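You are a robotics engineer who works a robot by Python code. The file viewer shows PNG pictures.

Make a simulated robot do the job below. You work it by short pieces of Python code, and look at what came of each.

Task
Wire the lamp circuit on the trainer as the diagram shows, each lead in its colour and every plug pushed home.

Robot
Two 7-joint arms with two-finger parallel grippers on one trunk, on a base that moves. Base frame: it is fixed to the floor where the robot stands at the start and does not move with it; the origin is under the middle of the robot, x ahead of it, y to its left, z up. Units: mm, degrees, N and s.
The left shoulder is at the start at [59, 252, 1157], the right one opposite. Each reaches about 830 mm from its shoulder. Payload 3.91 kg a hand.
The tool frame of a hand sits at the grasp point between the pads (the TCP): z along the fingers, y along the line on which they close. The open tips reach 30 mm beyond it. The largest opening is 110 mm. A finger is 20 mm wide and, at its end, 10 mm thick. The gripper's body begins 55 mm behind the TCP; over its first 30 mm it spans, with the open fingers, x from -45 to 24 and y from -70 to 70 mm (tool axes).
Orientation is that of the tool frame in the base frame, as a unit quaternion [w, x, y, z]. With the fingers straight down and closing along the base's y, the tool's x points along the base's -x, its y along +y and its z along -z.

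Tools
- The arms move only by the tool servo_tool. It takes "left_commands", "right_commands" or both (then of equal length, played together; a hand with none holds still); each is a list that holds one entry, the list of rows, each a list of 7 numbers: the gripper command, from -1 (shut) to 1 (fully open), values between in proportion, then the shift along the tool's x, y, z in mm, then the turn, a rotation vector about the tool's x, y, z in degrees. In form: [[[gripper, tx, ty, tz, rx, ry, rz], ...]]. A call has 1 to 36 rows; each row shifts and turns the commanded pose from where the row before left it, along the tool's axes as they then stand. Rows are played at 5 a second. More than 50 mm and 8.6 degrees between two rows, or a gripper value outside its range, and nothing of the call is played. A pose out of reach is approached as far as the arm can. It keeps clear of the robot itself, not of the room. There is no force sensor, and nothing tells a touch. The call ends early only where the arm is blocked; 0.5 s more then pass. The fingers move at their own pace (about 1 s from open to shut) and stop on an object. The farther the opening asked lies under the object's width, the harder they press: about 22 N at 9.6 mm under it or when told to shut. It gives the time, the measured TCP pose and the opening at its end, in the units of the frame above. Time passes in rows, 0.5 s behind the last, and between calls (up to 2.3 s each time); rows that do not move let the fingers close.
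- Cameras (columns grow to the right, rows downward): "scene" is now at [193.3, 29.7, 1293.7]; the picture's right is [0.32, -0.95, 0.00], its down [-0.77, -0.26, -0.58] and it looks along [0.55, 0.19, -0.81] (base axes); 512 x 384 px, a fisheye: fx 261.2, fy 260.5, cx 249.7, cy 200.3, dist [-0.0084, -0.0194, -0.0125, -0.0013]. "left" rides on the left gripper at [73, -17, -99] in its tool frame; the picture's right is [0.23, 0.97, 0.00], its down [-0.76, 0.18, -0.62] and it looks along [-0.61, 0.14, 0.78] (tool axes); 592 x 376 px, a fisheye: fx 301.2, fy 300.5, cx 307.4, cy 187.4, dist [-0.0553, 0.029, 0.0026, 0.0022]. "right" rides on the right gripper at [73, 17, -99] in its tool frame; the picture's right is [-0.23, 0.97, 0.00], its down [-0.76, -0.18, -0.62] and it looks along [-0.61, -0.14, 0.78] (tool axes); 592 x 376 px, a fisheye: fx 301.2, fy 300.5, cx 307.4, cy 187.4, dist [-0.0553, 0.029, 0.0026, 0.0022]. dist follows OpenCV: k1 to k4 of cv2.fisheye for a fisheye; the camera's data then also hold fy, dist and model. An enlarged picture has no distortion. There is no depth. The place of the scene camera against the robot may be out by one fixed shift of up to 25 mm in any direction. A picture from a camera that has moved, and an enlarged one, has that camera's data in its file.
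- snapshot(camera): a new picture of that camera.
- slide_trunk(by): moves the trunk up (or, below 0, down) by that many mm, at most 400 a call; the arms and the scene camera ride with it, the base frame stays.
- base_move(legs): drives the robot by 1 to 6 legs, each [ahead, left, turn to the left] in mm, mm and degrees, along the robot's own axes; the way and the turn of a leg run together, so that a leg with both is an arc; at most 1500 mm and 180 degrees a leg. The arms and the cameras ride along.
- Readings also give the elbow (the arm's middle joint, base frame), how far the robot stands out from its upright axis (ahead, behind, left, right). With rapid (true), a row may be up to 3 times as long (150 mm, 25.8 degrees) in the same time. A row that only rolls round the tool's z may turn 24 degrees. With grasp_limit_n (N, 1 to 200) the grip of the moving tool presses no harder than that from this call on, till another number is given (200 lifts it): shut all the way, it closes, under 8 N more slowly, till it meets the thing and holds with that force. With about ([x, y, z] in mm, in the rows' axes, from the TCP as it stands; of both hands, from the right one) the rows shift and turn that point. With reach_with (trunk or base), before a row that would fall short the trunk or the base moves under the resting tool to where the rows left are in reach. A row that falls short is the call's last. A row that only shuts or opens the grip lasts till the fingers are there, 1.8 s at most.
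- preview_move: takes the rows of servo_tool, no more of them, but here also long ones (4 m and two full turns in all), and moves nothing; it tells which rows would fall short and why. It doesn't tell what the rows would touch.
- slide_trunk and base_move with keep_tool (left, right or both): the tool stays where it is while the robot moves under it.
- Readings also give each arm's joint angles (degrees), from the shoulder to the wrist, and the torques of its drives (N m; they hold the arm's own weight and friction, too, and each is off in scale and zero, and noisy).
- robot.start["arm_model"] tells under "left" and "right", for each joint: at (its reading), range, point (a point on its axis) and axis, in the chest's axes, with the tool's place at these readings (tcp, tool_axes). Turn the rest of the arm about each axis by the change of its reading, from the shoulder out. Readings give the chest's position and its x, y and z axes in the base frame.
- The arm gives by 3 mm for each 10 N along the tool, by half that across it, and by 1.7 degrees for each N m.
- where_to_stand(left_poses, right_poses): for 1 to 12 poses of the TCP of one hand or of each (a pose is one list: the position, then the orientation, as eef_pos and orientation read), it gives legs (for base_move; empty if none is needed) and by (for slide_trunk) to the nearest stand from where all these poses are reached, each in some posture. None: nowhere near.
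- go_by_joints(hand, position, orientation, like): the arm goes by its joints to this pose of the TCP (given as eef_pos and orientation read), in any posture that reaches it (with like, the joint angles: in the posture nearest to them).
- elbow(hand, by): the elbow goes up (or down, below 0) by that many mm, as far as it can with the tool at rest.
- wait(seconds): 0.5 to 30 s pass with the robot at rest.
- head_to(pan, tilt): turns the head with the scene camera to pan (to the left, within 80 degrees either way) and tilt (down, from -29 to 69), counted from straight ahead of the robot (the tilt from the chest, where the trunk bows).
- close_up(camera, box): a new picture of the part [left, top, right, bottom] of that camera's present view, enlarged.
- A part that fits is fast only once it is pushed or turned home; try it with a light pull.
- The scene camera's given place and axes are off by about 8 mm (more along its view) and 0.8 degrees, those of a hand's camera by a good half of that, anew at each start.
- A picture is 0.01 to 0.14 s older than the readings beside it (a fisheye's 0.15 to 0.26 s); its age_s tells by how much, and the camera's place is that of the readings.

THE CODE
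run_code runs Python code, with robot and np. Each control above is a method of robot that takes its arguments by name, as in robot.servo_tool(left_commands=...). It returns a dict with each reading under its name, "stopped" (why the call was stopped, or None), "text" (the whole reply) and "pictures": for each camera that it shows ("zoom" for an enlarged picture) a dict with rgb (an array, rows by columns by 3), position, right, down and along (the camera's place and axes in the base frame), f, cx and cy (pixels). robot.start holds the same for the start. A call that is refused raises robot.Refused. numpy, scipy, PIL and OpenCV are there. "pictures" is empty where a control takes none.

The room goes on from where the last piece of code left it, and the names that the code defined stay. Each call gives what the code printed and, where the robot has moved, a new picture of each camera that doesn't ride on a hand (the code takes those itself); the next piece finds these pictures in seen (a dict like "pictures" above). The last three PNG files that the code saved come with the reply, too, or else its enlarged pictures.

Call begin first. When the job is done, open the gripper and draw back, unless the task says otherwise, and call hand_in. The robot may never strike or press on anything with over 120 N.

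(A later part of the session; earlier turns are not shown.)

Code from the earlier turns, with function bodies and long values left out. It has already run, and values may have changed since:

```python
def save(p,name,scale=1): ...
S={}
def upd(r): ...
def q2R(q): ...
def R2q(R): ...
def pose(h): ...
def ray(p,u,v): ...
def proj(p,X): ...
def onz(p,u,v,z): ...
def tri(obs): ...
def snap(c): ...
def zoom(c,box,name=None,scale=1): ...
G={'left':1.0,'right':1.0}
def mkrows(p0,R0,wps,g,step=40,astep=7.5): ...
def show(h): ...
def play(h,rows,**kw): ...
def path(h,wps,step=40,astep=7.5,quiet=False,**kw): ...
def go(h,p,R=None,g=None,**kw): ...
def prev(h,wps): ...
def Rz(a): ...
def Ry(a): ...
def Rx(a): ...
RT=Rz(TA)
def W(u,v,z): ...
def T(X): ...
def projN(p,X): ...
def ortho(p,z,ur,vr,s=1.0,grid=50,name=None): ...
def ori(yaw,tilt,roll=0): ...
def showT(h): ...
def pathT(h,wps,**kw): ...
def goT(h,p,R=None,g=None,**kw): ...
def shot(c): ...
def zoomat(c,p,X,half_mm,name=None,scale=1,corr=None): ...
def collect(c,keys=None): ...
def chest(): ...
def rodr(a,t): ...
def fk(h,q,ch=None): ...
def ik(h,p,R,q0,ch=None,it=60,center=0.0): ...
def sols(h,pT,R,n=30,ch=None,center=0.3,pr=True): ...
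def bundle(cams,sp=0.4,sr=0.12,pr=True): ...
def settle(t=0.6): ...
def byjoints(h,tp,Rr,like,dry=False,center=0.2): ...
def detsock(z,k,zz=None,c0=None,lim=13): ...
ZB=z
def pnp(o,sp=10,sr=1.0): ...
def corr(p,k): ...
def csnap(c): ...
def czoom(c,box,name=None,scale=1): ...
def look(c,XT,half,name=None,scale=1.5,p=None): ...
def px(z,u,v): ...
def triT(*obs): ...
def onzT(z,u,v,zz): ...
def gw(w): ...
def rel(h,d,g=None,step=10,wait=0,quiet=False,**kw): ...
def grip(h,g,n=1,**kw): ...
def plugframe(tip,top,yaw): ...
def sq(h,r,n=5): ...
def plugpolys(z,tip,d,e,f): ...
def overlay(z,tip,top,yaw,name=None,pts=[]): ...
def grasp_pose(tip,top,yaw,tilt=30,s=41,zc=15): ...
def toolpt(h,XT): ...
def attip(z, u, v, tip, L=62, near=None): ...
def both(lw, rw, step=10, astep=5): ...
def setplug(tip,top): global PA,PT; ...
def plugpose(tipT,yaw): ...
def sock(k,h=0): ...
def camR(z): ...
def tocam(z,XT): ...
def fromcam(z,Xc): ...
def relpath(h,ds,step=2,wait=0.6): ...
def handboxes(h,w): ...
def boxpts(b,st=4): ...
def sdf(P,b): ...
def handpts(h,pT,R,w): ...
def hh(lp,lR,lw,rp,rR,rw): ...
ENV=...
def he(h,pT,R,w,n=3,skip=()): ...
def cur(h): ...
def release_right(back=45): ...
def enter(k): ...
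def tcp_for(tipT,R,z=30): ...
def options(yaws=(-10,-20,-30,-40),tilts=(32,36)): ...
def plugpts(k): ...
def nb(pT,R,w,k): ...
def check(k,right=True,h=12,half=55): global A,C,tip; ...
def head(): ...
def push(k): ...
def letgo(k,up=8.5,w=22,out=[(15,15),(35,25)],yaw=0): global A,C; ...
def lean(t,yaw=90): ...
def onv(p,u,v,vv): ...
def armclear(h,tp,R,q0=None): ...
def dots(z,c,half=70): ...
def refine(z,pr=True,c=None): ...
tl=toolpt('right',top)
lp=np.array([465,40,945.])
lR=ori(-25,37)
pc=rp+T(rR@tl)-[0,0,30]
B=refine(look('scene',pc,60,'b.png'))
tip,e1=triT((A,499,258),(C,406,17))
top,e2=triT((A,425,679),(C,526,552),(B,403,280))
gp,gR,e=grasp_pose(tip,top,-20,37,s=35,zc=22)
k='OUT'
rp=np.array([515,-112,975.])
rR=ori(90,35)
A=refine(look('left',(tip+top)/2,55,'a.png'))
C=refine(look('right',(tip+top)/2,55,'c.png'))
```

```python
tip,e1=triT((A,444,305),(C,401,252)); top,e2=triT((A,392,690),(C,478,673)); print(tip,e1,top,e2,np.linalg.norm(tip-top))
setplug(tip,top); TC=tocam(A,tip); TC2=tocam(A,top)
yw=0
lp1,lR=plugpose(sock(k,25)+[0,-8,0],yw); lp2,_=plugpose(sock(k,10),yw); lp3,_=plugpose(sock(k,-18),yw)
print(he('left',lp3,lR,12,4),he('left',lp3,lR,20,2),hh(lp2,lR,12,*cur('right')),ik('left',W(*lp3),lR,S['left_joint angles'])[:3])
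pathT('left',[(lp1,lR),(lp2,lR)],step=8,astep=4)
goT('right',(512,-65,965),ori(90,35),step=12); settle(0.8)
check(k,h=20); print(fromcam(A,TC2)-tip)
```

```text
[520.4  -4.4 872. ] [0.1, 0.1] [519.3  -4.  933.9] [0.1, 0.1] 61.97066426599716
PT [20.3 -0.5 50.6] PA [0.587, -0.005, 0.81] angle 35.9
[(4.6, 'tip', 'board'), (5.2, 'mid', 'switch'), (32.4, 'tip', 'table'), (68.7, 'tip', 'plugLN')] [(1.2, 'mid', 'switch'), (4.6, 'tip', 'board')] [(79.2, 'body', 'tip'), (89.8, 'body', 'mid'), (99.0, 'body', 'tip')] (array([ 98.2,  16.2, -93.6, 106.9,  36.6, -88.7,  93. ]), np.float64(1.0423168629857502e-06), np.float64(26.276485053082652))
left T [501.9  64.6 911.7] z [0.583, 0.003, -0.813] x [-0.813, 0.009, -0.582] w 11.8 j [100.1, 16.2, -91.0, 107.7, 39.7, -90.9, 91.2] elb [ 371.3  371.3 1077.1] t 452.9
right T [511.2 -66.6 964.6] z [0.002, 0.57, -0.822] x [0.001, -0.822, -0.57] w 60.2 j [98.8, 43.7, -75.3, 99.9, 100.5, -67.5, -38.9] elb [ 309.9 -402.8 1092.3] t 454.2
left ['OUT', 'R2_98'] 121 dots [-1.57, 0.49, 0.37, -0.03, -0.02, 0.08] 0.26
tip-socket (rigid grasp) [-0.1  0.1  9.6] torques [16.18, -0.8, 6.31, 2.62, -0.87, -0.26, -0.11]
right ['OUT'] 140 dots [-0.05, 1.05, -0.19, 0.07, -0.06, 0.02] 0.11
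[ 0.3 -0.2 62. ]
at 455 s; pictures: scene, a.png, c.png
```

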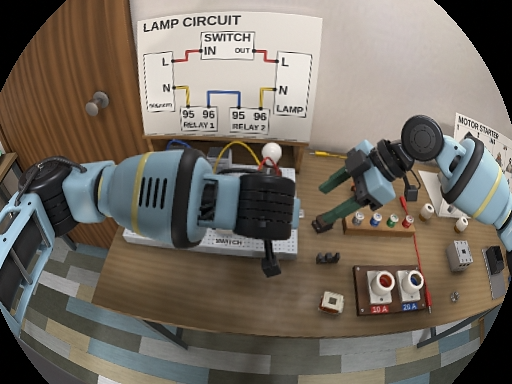

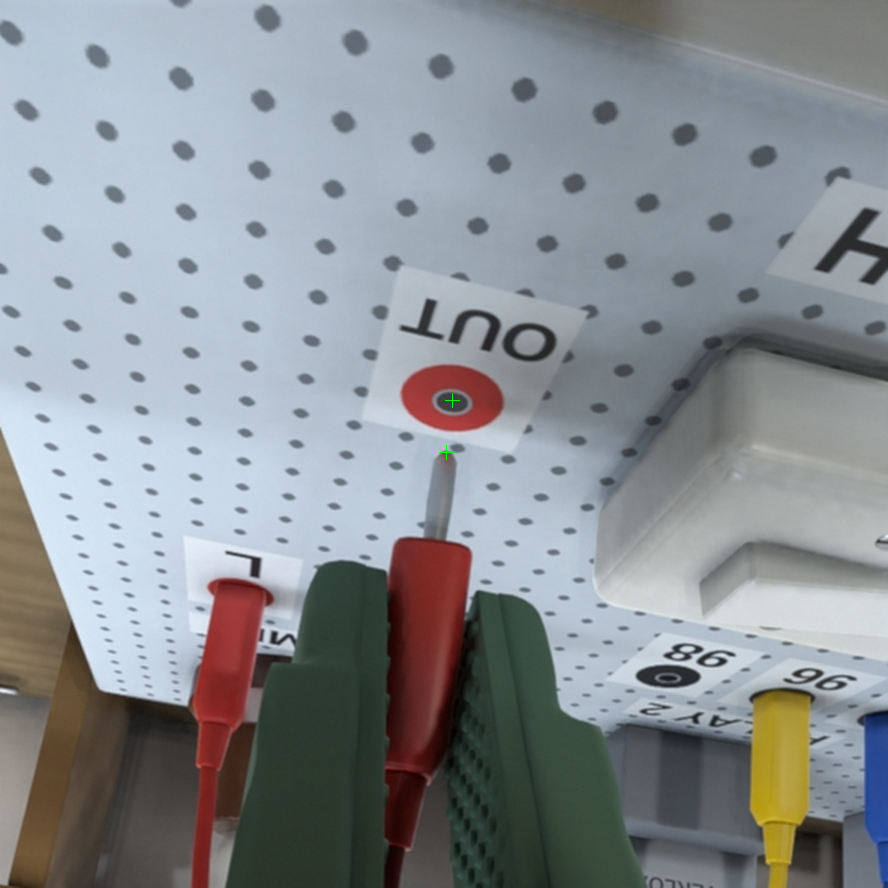

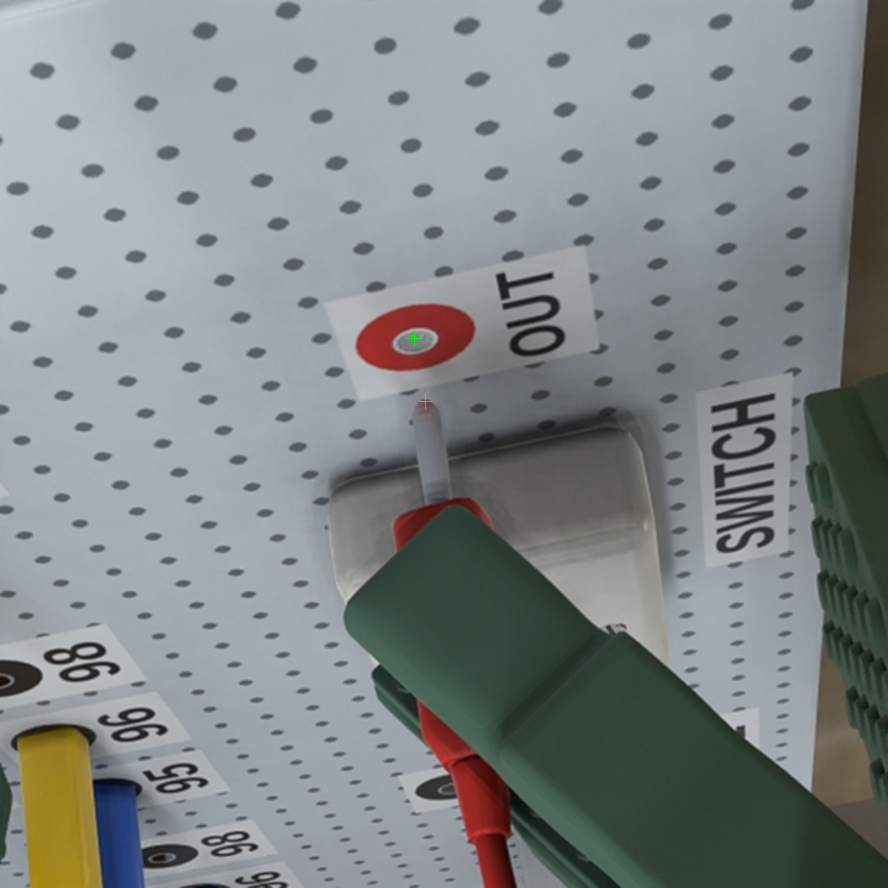

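```python
print('switch right edge',onzT(C,480,447,ZB),onzT(A,650,420,ZB), 'top corner',triT((A,722,450),(C,645,525)))
enter(k)
```

```text
switch right edge [508.9  98.1 849. ] [507.7  95.  849. ] top corner (array([487.1,  96.2, 867.7]), [0.2, 0.2])
left T [502.9  64.6 906.9] z [0.583, 0.006, -0.813] x [-0.813, 0.007, -0.583] w 11.7 j [100.4, 16.0, -92.3, 107.4, 39.6, -90.0, 92.1] elb [ 370.7  372.1 1078.2] t 456.7
left ['OUT', 'R2_98'] 109 dots [0.04, -0.8, 0.67, -0.07, -0.06, -0.03] 0.27
tip-socket (rigid grasp) [-0.5 -0.7  3.4] torques [16.37, -1.04, 6.22, 2.63, -0.87, -0.25, -0.11]
left T [503.1  63.9 904.7] z [0.583, 0.006, -0.813] x [-0.813, 0.007, -0.583] w 11.7 j [100.3, 16.1, -92.3, 107.3, 39.5, -89.8, 91.9] elb [ 371.4  373.5 1076.1] t 457.8
left ['OUT', 'R2_98'] 109 dots [-0.23, -1.04, 0.58, -0.03, 0.07, 0.0] 0.28
tip-socket (rigid grasp) [0.4 0.5 2.4] torques [16.21, -1.18, 6.27, 2.64, -0.85, -0.27, -0.12]
left T [502.   64.3 897.6] z [0.584, 0.005, -0.811] x [-0.811, 0.009, -0.584] w 11.7 j [99.5, 16.0, -92.8, 106.9, 38.5, -89.4, 92.2] elb [ 371.9  373.3 1074. ] t 459.7
left ['R2_98'] 94 dots [0.41, 0.22, 0.85, -0.06, -0.12, 0.0] 0.3
tip-socket (rigid grasp) [-0.2 -0.1 -5.3] torques [14.97, -0.98, 5.57, 2.82, -0.56, -0.07, -0.09]
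right [] 136 dots [-0.02, 0.96, -0.12, 0.06, -0.07, 0.01] 0.11
at 460 s; pictures: scene, a.png, c.png
```

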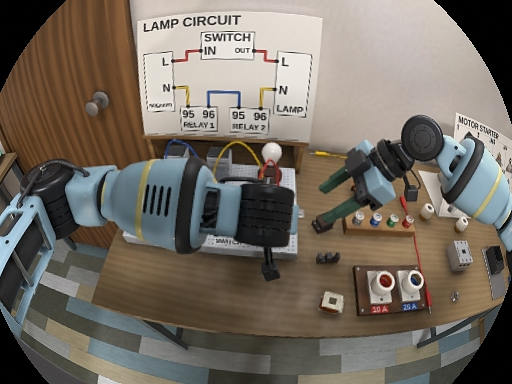

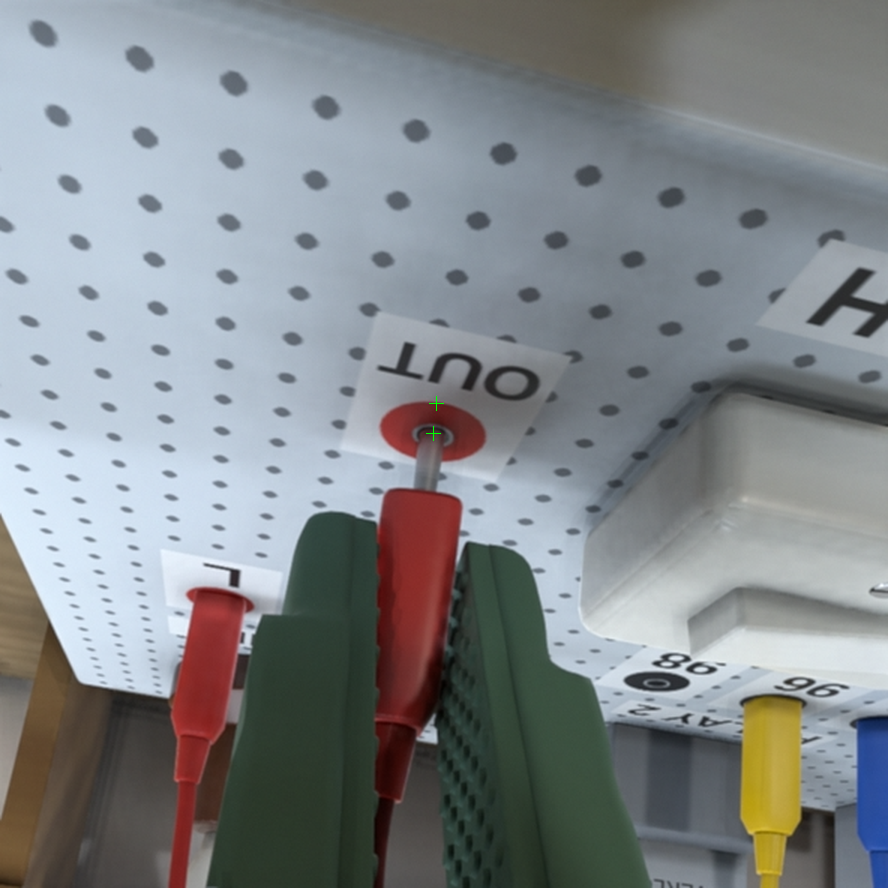

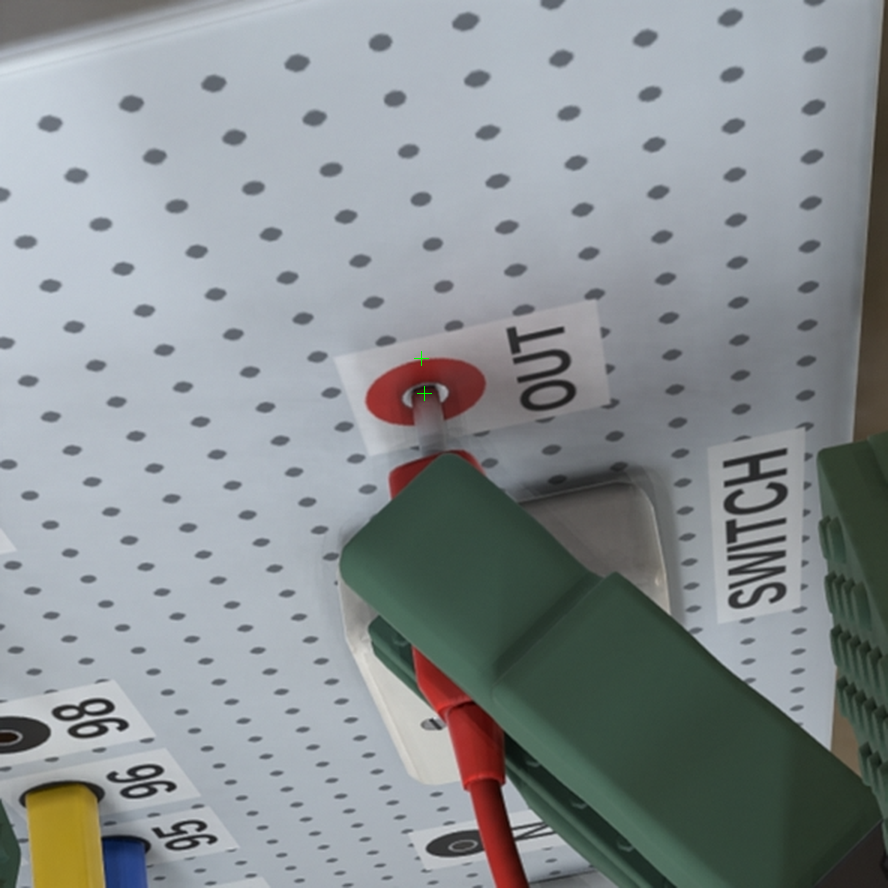

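```python
import inspect
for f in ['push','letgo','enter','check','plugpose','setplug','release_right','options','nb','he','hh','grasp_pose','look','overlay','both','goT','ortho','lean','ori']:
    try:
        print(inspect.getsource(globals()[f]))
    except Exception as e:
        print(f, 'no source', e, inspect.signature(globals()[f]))
print(k); showT()
```

```text
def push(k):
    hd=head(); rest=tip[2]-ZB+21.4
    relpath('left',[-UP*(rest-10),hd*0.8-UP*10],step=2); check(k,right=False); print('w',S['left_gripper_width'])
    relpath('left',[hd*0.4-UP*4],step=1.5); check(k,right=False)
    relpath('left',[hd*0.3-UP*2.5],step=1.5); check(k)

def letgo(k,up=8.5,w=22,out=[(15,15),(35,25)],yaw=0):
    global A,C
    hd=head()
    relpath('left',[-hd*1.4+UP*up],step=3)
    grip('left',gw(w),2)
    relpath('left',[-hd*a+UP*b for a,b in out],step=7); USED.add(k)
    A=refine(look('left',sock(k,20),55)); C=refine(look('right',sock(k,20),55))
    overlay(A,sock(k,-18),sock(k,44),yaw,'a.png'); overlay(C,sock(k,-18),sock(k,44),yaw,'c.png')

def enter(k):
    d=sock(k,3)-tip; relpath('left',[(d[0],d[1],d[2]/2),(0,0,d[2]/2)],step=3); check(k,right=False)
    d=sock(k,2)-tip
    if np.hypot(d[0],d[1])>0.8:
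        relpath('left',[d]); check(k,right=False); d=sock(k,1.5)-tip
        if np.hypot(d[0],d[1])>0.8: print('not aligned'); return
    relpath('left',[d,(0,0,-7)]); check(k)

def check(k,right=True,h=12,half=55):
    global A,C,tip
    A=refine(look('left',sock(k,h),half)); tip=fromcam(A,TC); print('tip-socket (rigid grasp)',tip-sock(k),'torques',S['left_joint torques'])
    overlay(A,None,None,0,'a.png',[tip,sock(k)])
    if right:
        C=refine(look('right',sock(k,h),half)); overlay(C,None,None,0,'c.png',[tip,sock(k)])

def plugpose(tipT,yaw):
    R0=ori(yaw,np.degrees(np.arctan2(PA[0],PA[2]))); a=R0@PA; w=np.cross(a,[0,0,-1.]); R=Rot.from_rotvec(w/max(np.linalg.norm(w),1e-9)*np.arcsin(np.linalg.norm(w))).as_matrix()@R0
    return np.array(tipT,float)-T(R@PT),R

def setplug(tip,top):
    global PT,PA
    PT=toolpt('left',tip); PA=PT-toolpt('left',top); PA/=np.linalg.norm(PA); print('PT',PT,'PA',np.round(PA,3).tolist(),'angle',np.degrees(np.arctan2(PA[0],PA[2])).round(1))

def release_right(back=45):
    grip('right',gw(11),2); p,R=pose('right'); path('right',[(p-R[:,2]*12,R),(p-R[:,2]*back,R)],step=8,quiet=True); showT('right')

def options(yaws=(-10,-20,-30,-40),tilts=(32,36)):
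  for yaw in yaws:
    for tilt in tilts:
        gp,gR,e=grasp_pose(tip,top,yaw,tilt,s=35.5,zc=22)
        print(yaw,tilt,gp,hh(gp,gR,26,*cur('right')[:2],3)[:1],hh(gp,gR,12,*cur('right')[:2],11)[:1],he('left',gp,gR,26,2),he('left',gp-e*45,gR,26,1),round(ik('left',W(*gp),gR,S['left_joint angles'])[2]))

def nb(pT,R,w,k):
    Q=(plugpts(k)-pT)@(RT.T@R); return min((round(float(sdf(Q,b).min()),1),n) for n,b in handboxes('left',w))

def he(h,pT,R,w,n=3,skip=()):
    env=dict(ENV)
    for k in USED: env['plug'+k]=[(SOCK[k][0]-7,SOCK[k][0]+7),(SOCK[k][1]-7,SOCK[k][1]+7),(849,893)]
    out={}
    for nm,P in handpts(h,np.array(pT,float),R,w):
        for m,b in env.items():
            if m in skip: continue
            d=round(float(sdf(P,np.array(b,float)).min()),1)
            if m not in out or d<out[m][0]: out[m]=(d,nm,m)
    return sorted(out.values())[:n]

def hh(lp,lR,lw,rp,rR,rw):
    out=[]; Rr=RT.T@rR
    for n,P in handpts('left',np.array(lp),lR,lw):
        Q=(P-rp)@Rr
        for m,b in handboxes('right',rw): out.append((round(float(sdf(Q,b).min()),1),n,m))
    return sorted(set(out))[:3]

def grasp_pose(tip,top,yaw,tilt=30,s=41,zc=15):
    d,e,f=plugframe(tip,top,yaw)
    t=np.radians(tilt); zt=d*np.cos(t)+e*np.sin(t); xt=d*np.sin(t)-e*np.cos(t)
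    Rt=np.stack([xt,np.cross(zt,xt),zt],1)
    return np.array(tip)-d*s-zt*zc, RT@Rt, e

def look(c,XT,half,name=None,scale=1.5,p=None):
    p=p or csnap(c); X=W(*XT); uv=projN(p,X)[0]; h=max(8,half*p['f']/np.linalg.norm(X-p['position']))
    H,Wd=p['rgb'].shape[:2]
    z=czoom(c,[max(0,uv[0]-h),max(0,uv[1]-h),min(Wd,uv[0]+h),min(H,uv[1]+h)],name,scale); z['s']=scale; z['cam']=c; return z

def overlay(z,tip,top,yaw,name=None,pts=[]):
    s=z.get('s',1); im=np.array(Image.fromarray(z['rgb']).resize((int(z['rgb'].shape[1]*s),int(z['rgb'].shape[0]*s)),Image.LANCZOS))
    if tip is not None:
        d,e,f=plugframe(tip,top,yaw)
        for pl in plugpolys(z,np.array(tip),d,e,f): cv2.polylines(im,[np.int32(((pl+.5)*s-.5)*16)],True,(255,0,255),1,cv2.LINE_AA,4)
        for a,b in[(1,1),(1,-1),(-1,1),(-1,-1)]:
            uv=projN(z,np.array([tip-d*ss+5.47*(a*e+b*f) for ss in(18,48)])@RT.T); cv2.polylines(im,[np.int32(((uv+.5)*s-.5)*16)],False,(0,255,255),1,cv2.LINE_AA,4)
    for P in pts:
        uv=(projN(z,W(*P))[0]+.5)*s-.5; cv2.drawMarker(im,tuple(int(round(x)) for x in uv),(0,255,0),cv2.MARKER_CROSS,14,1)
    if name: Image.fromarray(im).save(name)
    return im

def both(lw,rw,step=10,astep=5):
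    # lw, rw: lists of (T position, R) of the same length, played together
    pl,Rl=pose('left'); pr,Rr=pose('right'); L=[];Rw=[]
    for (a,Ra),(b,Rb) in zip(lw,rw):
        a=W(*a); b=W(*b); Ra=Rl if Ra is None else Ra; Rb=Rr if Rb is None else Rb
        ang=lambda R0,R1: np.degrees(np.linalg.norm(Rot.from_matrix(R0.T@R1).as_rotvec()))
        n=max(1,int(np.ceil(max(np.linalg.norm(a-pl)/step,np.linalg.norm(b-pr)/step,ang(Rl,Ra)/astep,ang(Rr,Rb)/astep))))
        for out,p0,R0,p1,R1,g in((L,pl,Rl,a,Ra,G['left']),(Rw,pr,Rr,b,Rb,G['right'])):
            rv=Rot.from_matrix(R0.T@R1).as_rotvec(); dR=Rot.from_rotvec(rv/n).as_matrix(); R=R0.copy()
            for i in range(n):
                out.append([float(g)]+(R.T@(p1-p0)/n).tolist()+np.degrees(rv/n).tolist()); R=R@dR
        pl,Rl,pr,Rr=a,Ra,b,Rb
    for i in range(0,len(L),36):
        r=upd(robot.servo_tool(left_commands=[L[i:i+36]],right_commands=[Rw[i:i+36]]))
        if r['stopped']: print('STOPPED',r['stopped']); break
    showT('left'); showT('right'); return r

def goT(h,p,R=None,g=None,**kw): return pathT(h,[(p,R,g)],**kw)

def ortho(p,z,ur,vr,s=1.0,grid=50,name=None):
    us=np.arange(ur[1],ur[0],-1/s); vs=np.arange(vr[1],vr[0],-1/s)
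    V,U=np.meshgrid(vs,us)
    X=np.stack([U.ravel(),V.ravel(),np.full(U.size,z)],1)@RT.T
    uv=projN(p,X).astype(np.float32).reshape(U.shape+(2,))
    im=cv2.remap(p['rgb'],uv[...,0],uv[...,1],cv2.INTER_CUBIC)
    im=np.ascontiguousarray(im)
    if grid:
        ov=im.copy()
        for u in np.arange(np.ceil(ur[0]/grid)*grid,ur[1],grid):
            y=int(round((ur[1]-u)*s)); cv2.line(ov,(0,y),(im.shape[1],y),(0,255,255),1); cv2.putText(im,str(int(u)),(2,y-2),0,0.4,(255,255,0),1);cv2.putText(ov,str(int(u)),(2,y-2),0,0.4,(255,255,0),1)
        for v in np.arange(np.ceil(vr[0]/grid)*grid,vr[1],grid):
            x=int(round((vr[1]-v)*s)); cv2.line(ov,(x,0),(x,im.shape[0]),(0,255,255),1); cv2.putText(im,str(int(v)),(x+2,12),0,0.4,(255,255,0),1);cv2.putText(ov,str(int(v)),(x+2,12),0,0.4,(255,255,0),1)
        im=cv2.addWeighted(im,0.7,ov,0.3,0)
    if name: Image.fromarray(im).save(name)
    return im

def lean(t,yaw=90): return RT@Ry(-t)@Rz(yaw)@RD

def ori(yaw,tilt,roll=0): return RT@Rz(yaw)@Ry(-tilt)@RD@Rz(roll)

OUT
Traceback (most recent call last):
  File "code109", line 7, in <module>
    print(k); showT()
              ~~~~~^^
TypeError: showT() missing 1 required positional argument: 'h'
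at 460 s; pictures: none, as the robot has not moved
```

```python
showT('left'); showT('right'); print(tip-sock(k))
push(k)
```

```text
left T [502.   64.3 897.6] z [0.584, 0.005, -0.811] x [-0.811, 0.009, -0.584] w 11.7 j [99.5, 16.0, -92.8, 106.9, 38.5, -89.4, 92.2] elb [ 371.9  373.3 1074. ] t 459.7
right T [511.1 -66.7 964.7] z [0.002, 0.57, -0.822] x [0.001, -0.822, -0.57] w 60.2 j [98.9, 43.8, -75.3, 99.9, 100.5, -67.5, -38.9] elb [ 305.9 -406.5 1096.5] t 459.7
[-0.2 -0.1 -5.3]
left T [502.   64.7 884.8] z [0.588, 0.007, -0.809] x [-0.809, 0.006, -0.588] w 11.2 j [98.1, 15.9, -93.6, 106.2, 36.5, -88.5, 92.5] elb [ 368.9  369.  1065.2] t 462.5
left ['R2_98'] 97 dots [-0.93, 0.17, -0.5, -0.01, 0.07, -0.02] 0.27
tip-socket (rigid grasp) [ -0.    0.  -17.8] torques [11.87, -1.45, 3.23, 2.5, 0.25, 0.13, -0.1]
w 11.2
left T [501.6  65.8 883.6] z [0.595, 0.006, -0.804] x [-0.804, 0.004, -0.595] w 11.4 j [97.9, 15.9, -93.6, 106.2, 36.0, -88.5, 92.7] elb [ 366.5  371.7 1060.8] t 463.9
left [] 95 dots [-0.43, -0.09, -0.49, -0.05, 0.07, -0.01] 0.24
tip-socket (rigid grasp) [  0.2  -0.2 -18.5] torques [9.09, -0.88, 1.17, 2.09, 0.98, 0.49, -0.13]
left T [501.7  65.8 883.5] z [0.592, 0.003, -0.806] x [-0.806, 0.002, -0.592] w 11.3 j [97.8, 15.9, -93.6, 106.1, 35.9, -88.3, 92.7] elb [ 366.5  371.7 1060.8] t 465.1
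left [] 99 dots [-0.4, -0.08, -0.5, -0.05, 0.06, -0.01] 0.27
tip-socket (rigid grasp) [  0.4  -0.4 -18.6] torques [8.09, -0.95, 0.15, 1.12, 1.06, 0.55, -0.13]
right ['BN'] 136 dots [0.24, -0.86, -1.44, 0.04, 0.02, 0.03] 0.1
at 465 s; pictures: scene, a.png, c.png
```

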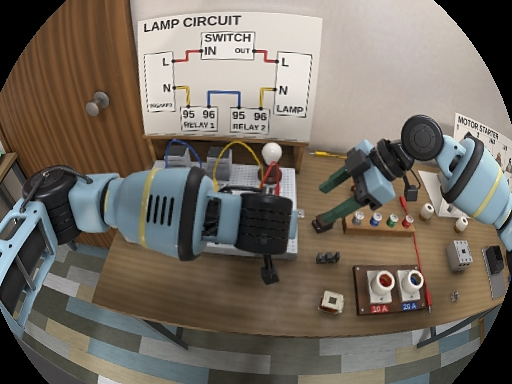

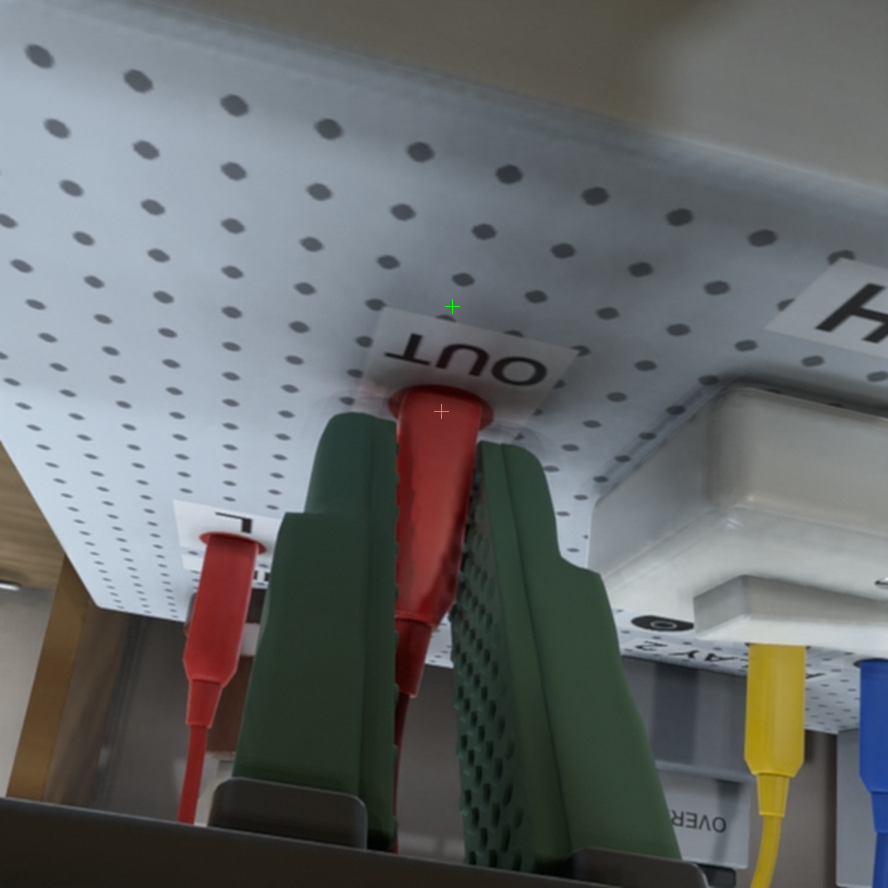

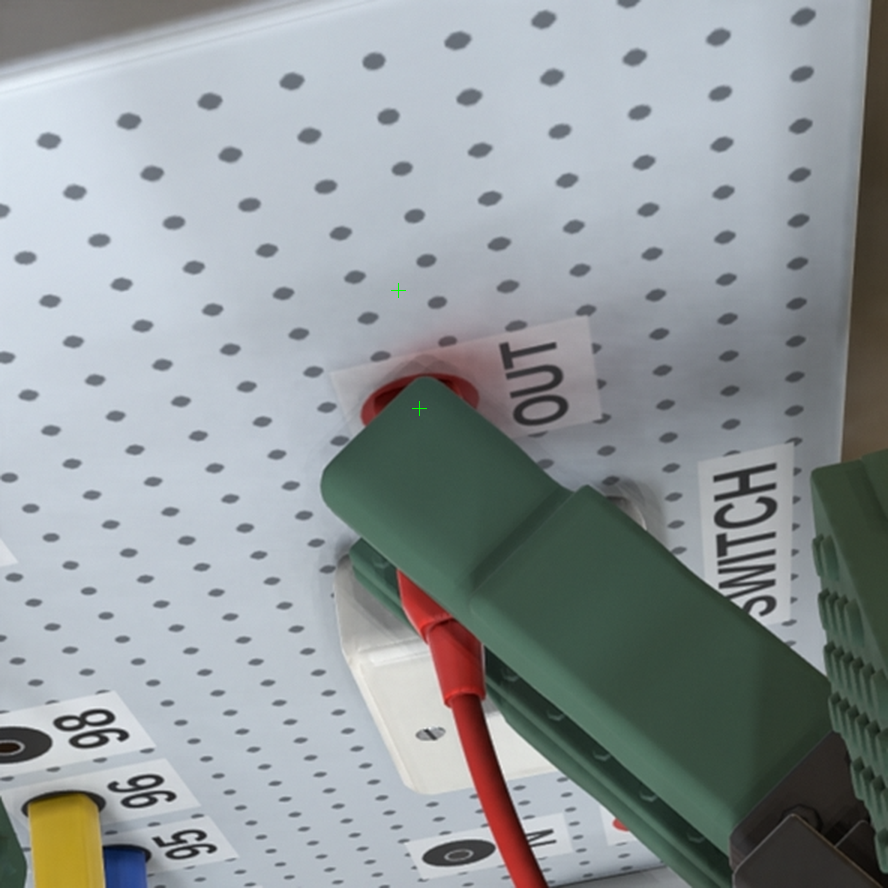

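```python
letgo(k,w=19,yaw=10)
```

```text
left T [501.9  65.8 883.6] z [0.589, 0.003, -0.808] x [-0.808, 0.004, -0.589] w 11.3 j [97.8, 16.0, -93.4, 106.3, 36.2, -88.5, 92.5] elb [ 364.3  372.4 1062.5] t 466.5
width 18.9
left T [452.5  64.3 922.7] z [0.583, 0.005, -0.813] x [-0.813, 0.003, -0.583] w 18.9 j [99.6, 15.9, -91.2, 117.1, 39.6, -98.0, 97.7] elb [ 371.9  369.3 1075.7] t 470.5
left [] 112 dots [-0.2, 0.1, -0.29, -0.06, 0.05, -0.0] 0.16
right ['BL', 'BN'] 143 dots [0.19, 0.19, -0.31, 0.07, -0.0, -0.03] 0.09
at 471 s; pictures: scene, a.png, c.png
```

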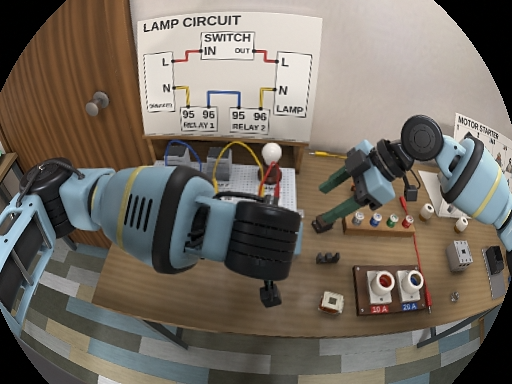

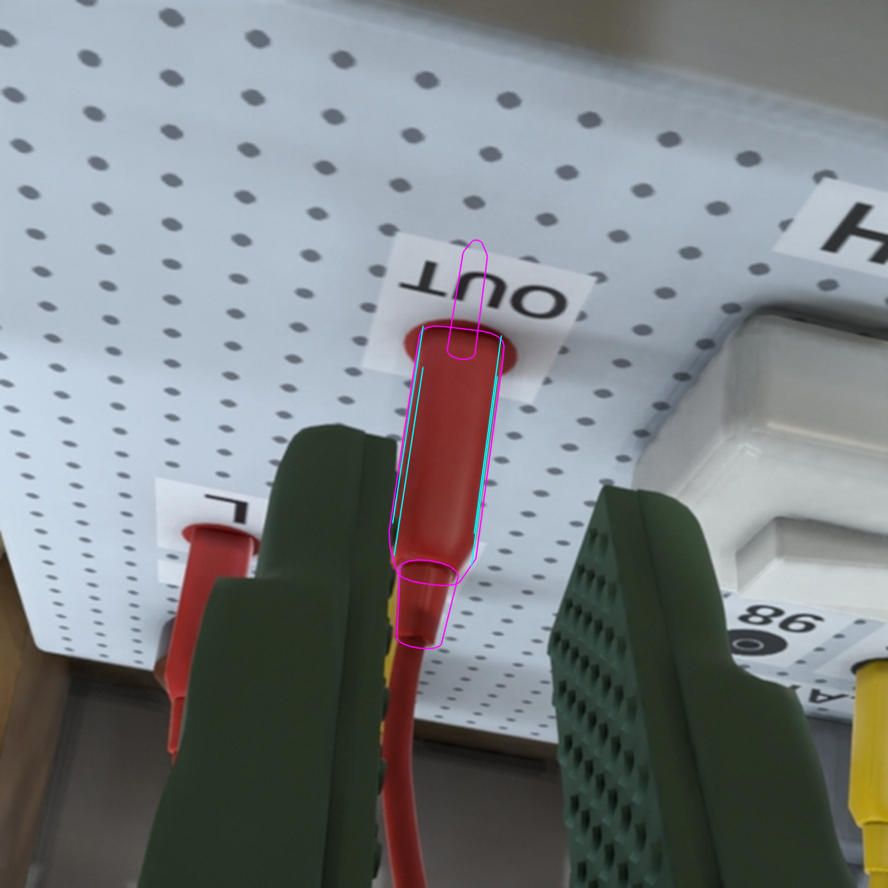

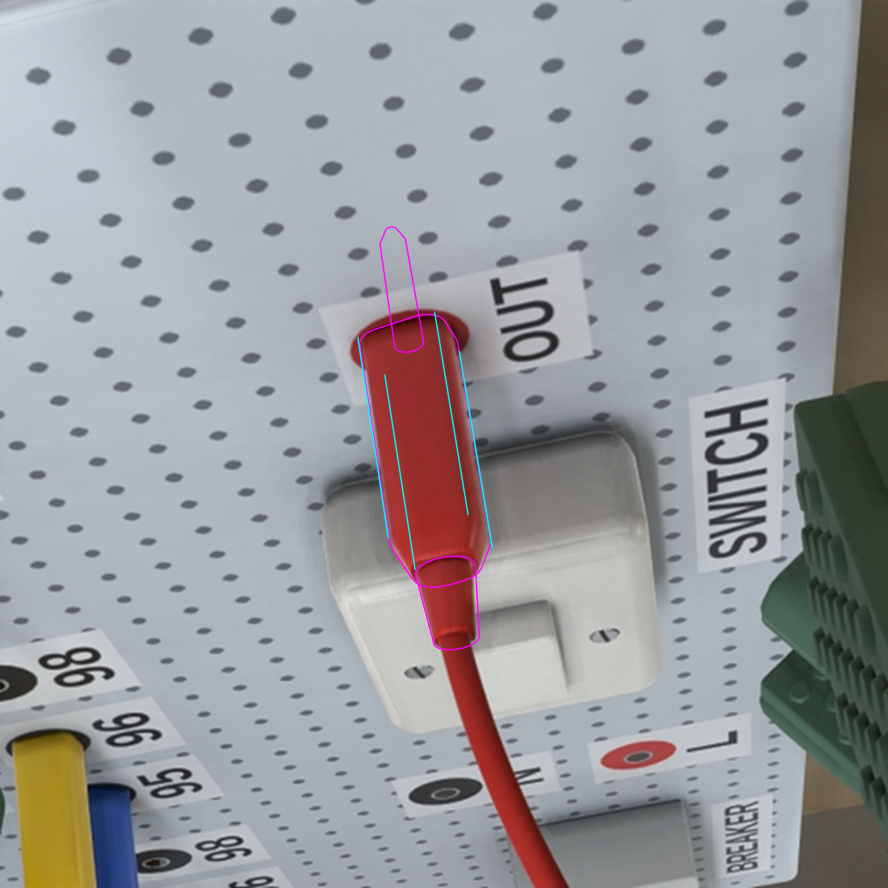

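```python
pathT('left',[((410,70,970),ori(0,36)),((390,150,1040),ori(-10,32)),((420,430,1080),ori(-25,25))],step=25,astep=6)
pathT('right',[((511,-100,1020),ori(90,30)),((520,-170,1060),ori(90,20))],step=20,astep=6)
settle(0.8)
B=refine(look('scene',(560,170,890),220,'b.png'))
print(ENV); print({k:S[k] for k in S if 'base' in k or 'trunk' in k or 'chest' in k})
```

```text
left T [ 420.1  430.2 1081.1] z [0.383, -0.182, -0.906] x [-0.82, 0.384, -0.424] w 18.9 j [111.0, 86.0, -68.0, 126.0, 94.1, -80.8, 15.9] elb [ 107.   636.5 1168.2] t 475.0
right T [ 520.3 -170.8 1058.2] z [-0.001, 0.343, -0.939] x [0.003, -0.939, -0.343] w 60.2 j [112.2, 49.4, -73.5, 96.0, 103.8, -89.9, -42.0] elb [ 295.3 -430.9 1157.3] t 477.2
scene ['IN', 'BL', 'BN', 'R2_98', 'R1_98', 'R1_95'] 0 dots [0.23, -0.0, 0.06, -0.0, 0.02, 0.0] 0.09
{'table': [(290, 826), (-900, 400), (780, 821.2)], 'board': [(455, 712), (-15, 368), (821, 849)], 'switch': [(482, 545), (92, 162), (849, 874)], 'breaker': [(478, 536), (283, 372), (849, 881)], 'relay1': [(638, 700), (255, 320), (849, 925)], 'relay2': [(638, 700), (145, 210), (849, 925)], 'lamp': [(632, 695), (20, 83), (849, 955)], 'diagram': [(765, 830), (-35, 400), (821, 1250)], 'stand': [(712, 826), (-30, -10), (821, 930)], 'rack': [(525.5, 570), (-320, -125), (821, 848.5)], 'fusebase': [(330, 440), (-310, -130), (821, 880)], 'coil1': [(325, 385), (-105, -50), (821, 860)], 'coil2': [(520, 575), (-108, -48), (821, 862)], 'core': [(440, 465), (-108, -55), (821, 850)], 'orange': [(625, 690), (-205, -160), (821, 870)], 'contactor': [(420, 491), (-490, -420), (821, 880)], 'cap1': [(570, 615), (-400, -358), (821, 872)], 'cap2': [(535, 580), (-535, -490), (821, 872)], 'poster': [(600, 800), (-800, -442), (821, 1085)], 'wall': [(830, 900), (-1000, 1000), (0, 2000)], 'archY1':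 [(592, 612), (62, 184), (893, 990)], 'fuses': [(534, 558), (-303, -141), (848, 877)], 'lever': [(494, 516), (320, 345), (880, 893)], 'archB': [(592, 612), (200, 295), (893, 995)]}
{'trunk travel left (down, up)': [-421.0, 93.0], 'chest position': [12.7, 64.7, 1168.4], 'chest axes': [[0.8463, 0.3339, -0.4151], [-0.367, 0.9302, 0.0], [0.3861, 0.1523, 0.9098]]}
at 478 s; pictures: scene, b.png
```

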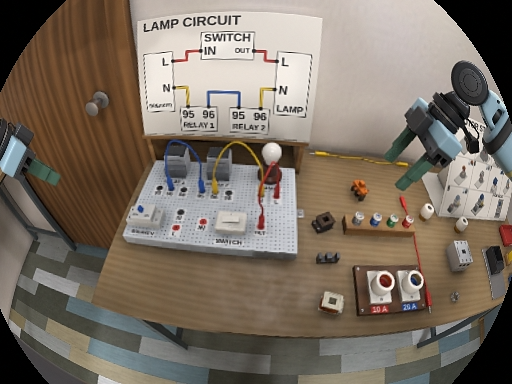

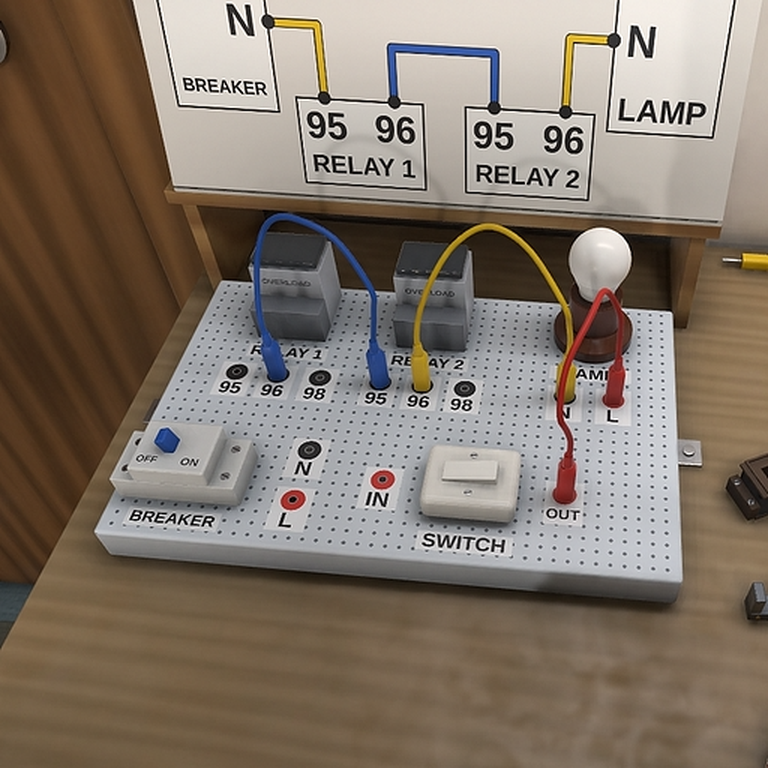

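```python
ENV['archR']=[(503,612),(25,75),(893,1000)]
goT('right',(500,-130,1060),ori(90,15),step=20)
r=upd(robot.base_move(legs=[[115,-125,0]])); print(r['stopped']); print(r['text'][:900])
settle(0.8); showT('left'); showT('right')
p=csnap('scene'); z=look('scene',(760,-240,825),260,'b.png',p=p)
ortho(z,826,(600,860),(-470,0),2,50,'o.png');
```

```text
right T [ 500.7 -129.3 1059.8] z [0.0, 0.26, -0.966] x [0.002, -0.966, -0.26] w 60.2 j [114.3, 44.9, -76.0, 100.9, 101.0, -91.1, -32.7] elb [ 310.3 -411.2 1167.7] t 479.1
None
time: 481.2
left_eef_pos: [386.1, 479.7, 1080.5]
left_orientation: [0.217, 0.03, 0.976, -0.007]
left_gripper_width: 18.9
left_joint angles: [110.6, 86.0, -68.5, 126.1, 93.6, -80.3, 16.0]
left_joint torques: [7.62, 0.71, 5.68, -0.09, -0.4, 0.12, -0.09]
left_elbow: [15.5, 557.9, 1171.5]
right_eef_pos: [667.2, -11.0, 1060.3]
right_orientation: [-0.075, 0.82, -0.557, -0.109]
right_gripper_width: 60.2
right_joint angles: [114.3, 45.0, -75.9, 100.9, 101.1, -91.1, -32.8]
right_joint torques: [17.47, 0.7, 6.09, 0.7, 0.03, 0.3, -0.26]
right_elbow: [590.7, -342.0, 1170.1]
trunk travel left (down, up): [-423.0, 91.0]
robot x, y, heading: [130.1, -18.6, 21.5]
stands out: [560.0, 280.0, 650.0, 541.0]
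chest position: [166.3, -9.4, 1170.2]
chest axes: [[0.8478, 0.3346, -0.4114], [-0.3669, 0.9303, 0.0004], [0.3828, 0.1506, 0.9115]]
head pan, tilt: [4.9, 50.0]
left T [ 534.9  305.1 1080.5] z [0.384, -0.18, -0.906] x [-0.821, 0.383, -0.424] w 18.9 j [110.6, 86.0, -68.5, 126.1, 93.6, -80.3, 16.0] elb [ 218.9  513.4 1171.5] t 482.0
right T [ 616.6 -254.5 1060.6] z [0.001, 0.262, -0.965] x [0.002, -0.965, -0.262] w 60.2 j [114.3, 45.0, -75.9, 100.9, 101.1, -91.1, -32.8] elb [ 424.3 -534.7 1170.1] t 482.0
at 482 s; pictures: scene, b.png, o.png
```

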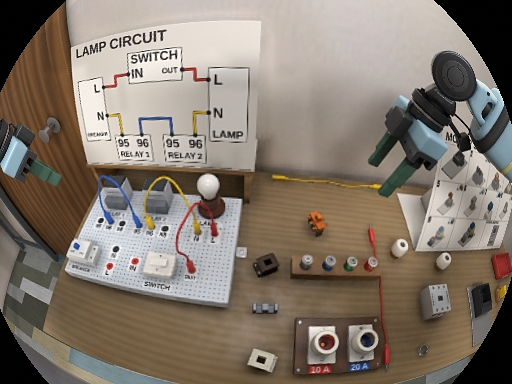

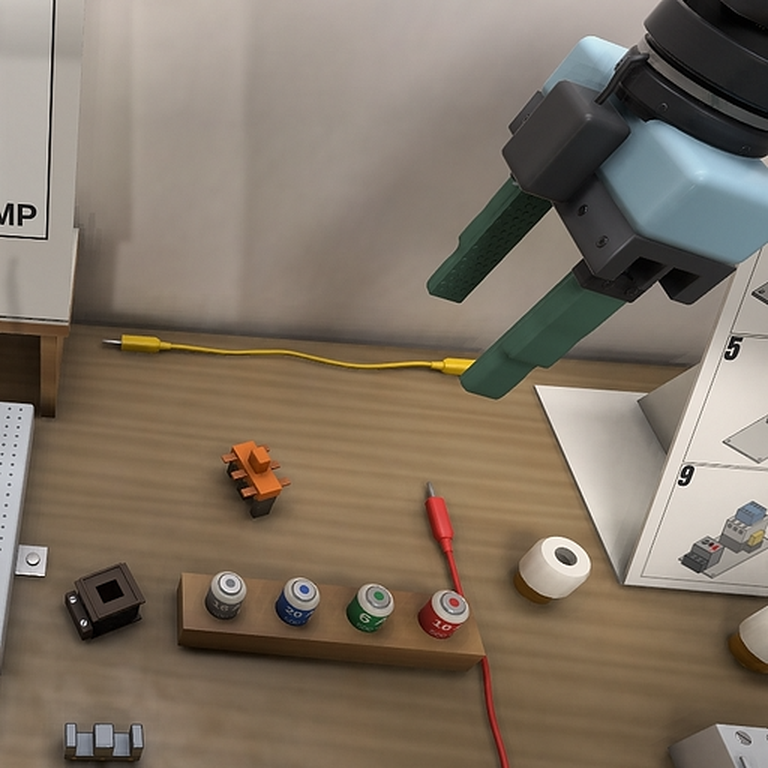

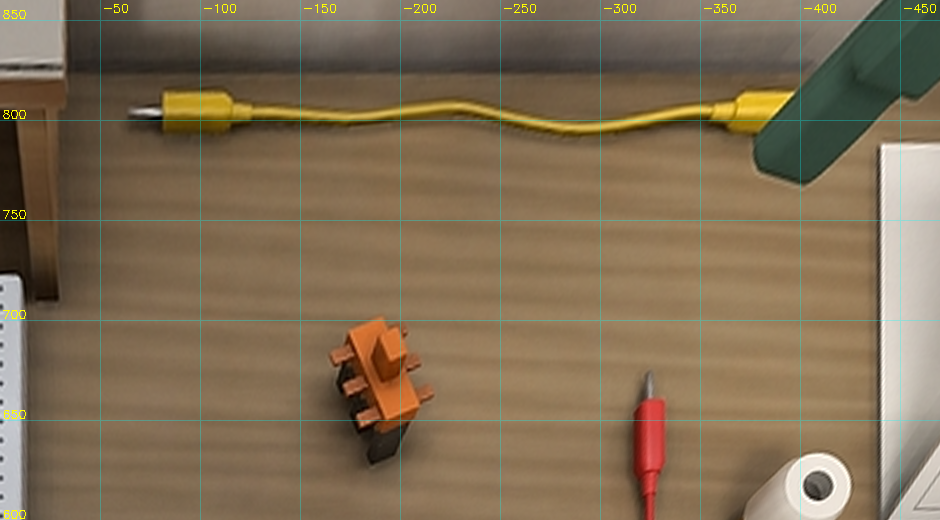

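```python
def hookpose(u0,v,zlow,t,yaw=0):
    R=ori(yaw,t); Rt=RT.T@R
    return np.array([u0,v,zlow])-Rt[:,2]*30-Rt[:,0]*10,R
for t in (22,25,30):
    for u0 in (806,740):
        p,R=hookpose(u0,-290,822,t)
        print(t,u0,p.round(1),he('right',p,R,0,5),ik('right',W(*p),R,S['right_joint angles']))
```

```text
22 806 [ 804.  -290.   853.6] [(-0.8, 'box', 'wall'), (0.8, 'tip', 'table'), (50.0, 'cam', 'orange'), (82.0, 'body', 'poster'), (88.7, 'cam', 'cap1')] (array([ 99.1,  26.6, -86. ,  62.1,  65.1, -63.8,  40.2]), np.float64(0.0004651445672447939), np.float64(49.60728795782066), array([[ 249.8, -171.7, 1162. ],
       [ 275.5, -236.8, 1162. ],
       [ 372.1, -246.8, 1138.5],
       [ 600.1, -240.3, 1082.3],
       [ 676.9, -175.1, 1061.8],
       [ 788.1,   -1.2, 1029.8],
       [ 807.3,    6.3,  978.8]]))
22 740 [ 738.  -290.   853.6] [(0.8, 'tip', 'table'), (30.1, 'body', 'orange'), (50.2, 'cam', 'fuses'), (57.4, 'cam', 'rack'), (65.2, 'box', 'wall')] (array([ 97.5,  36.7, -87. ,  84.2,  59.7, -67.5,  52.8]), np.float64(0.0004042019692681102), np.float64(47.49324217836708), array([[ 249.8, -171.7, 1162. ],
       [ 275.5, -236.8, 1162. ],
       [ 368.7, -264.2, 1138.8],
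       [ 593.7, -299.2, 1081. ],
       [ 654.7, -219.1, 1060.2],
       [ 726.7,  -25.4, 1029.8],
       [ 745.9,  -17.8,  978.8]]))
25 806 [ 802.4 -290.   853.4] [(0.8, 'tip', 'table'), (5.9, 'tip', 'wall'), (47.0, 'cam', 'orange'), (82.0, 'body', 'poster'), (84.5, 'cam', 'cap1')] (array([ 98.1,  28.3, -85.6,  65.9,  61.3, -62.1,  43.4]), np.float64(0.0005430174060065564), np.float64(51.33987114565129), array([[ 249.8, -171.7, 1162. ],
       [ 275.5, -236.8, 1162. ],
       [ 371.5, -250. , 1137.5],
       [ 598.9, -250.8, 1078.7],
       [ 673.2, -182.9, 1057.7],
       [ 778.1,   -5.2, 1025.7],
       [ 799.7,    3.4,  975.8]]))
25 740 [ 736.4 -290.   853.4] [(0.8, 'tip', 'table'), (27.6, 'body', 'orange'), (43.7, 'cam', 'fuses'), (49.6, 'cam', 'rack'), (66.6, 'cam', 'cap1')] (array([ 96.4,  37.9, -86.6,  86.9,  55.7, -66.3,  55.4]), np.float64(1.622908720682892e-06), np.float64(48.725332998961804), array([[ 249.8, -171.7, 1162. ],
       [ 275.5, -236.8, 1162. ],
       [ 367.8, -266.4, 1137.7],
       [ 591.2, -306.6, 1077.3],
       [ 649.9, -224.9, 1056. ],
       [ 716.7,  -29.4, 1025.7],
       [ 738.3,  -20.8,  975.8]]))
30 806 [ 799.7 -290.   853. ] [(0.8, 'tip', 'table'), (6.7, 'tip', 'wall'), (44.2, 'cam', 'orange'), (77.6, 'cam', 'cap1'), (82.0, 'body', 'poster')] (array([ 96.3,  30.8, -84.8,  71.4,  54.3, -59.6,  48.6]), np.float64(0.0007150658479223204), np.float64(53.81378738339759), array([[ 249.8, -171.7, 1162. ],
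       [ 275.5, -236.8, 1162. ],
       [ 370.2, -254.5, 1135.4],
       [ 595.9, -266.1, 1071.4],
       [ 666.3, -194.5, 1049.5],
       [ 761.9,  -11.6, 1017.6],
       [ 787.4,   -1.5,  970. ]]))
30 740 [ 733.7 -290.   853. ] [(0.8, 'tip', 'table'), (23.9, 'body', 'orange'), (32.2, 'cam', 'fuses'), (37.1, 'cam', 'rack'), (65.0, 'cam', 'cap1')] (array([ 94.1,  39.6, -85.6,  91. ,  48.5, -64.6,  59.6]), np.float64(7.467652379139694e-06), np.float64(50.39166585650642), array([[ 249.8, -171.7, 1162. ],
       [ 275.5, -236.8, 1162. ],
       [ 366.1, -269.6, 1135.5],
       [ 586.2, -317.8, 1069.3],
       [ 641.4, -233.9, 1047.3],
       [ 700.5,  -35.8, 1017.6],
       [ 726. ,  -25.7,  970. ]]))
at 482 s; pictures: none, as the robot has not moved
```

```python
grip('right',-1,2)
p,R=hookpose(790,-290,850,29)
pathT('right',[((640,-270,1050),ori(45,22)),((670,-290,1000),R),(p+[-25,0,40],R),(p,R)],step=18,astep=7)
settle(0.8)
C=look('right',(800,-290,830),90,'c.png'); B=look('scene',(795,-290,835),80,'b.png')
ortho(C,823.2,(760,850),(-370,-210),5,10,'o.png');
```

```text
width 0.0
right T [ 782.8 -291.   881.4] z [0.484, -0.004, -0.875] x [-0.875, 0.002, -0.484] w 0.0 j [99.8, 34.0, -86.6, 78.0, 56.8, -63.2, 51.1] elb [ 450.3 -483.3 1090.4] t 488.1
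at 489 s; pictures: scene, c.png, b.png, o.png
```

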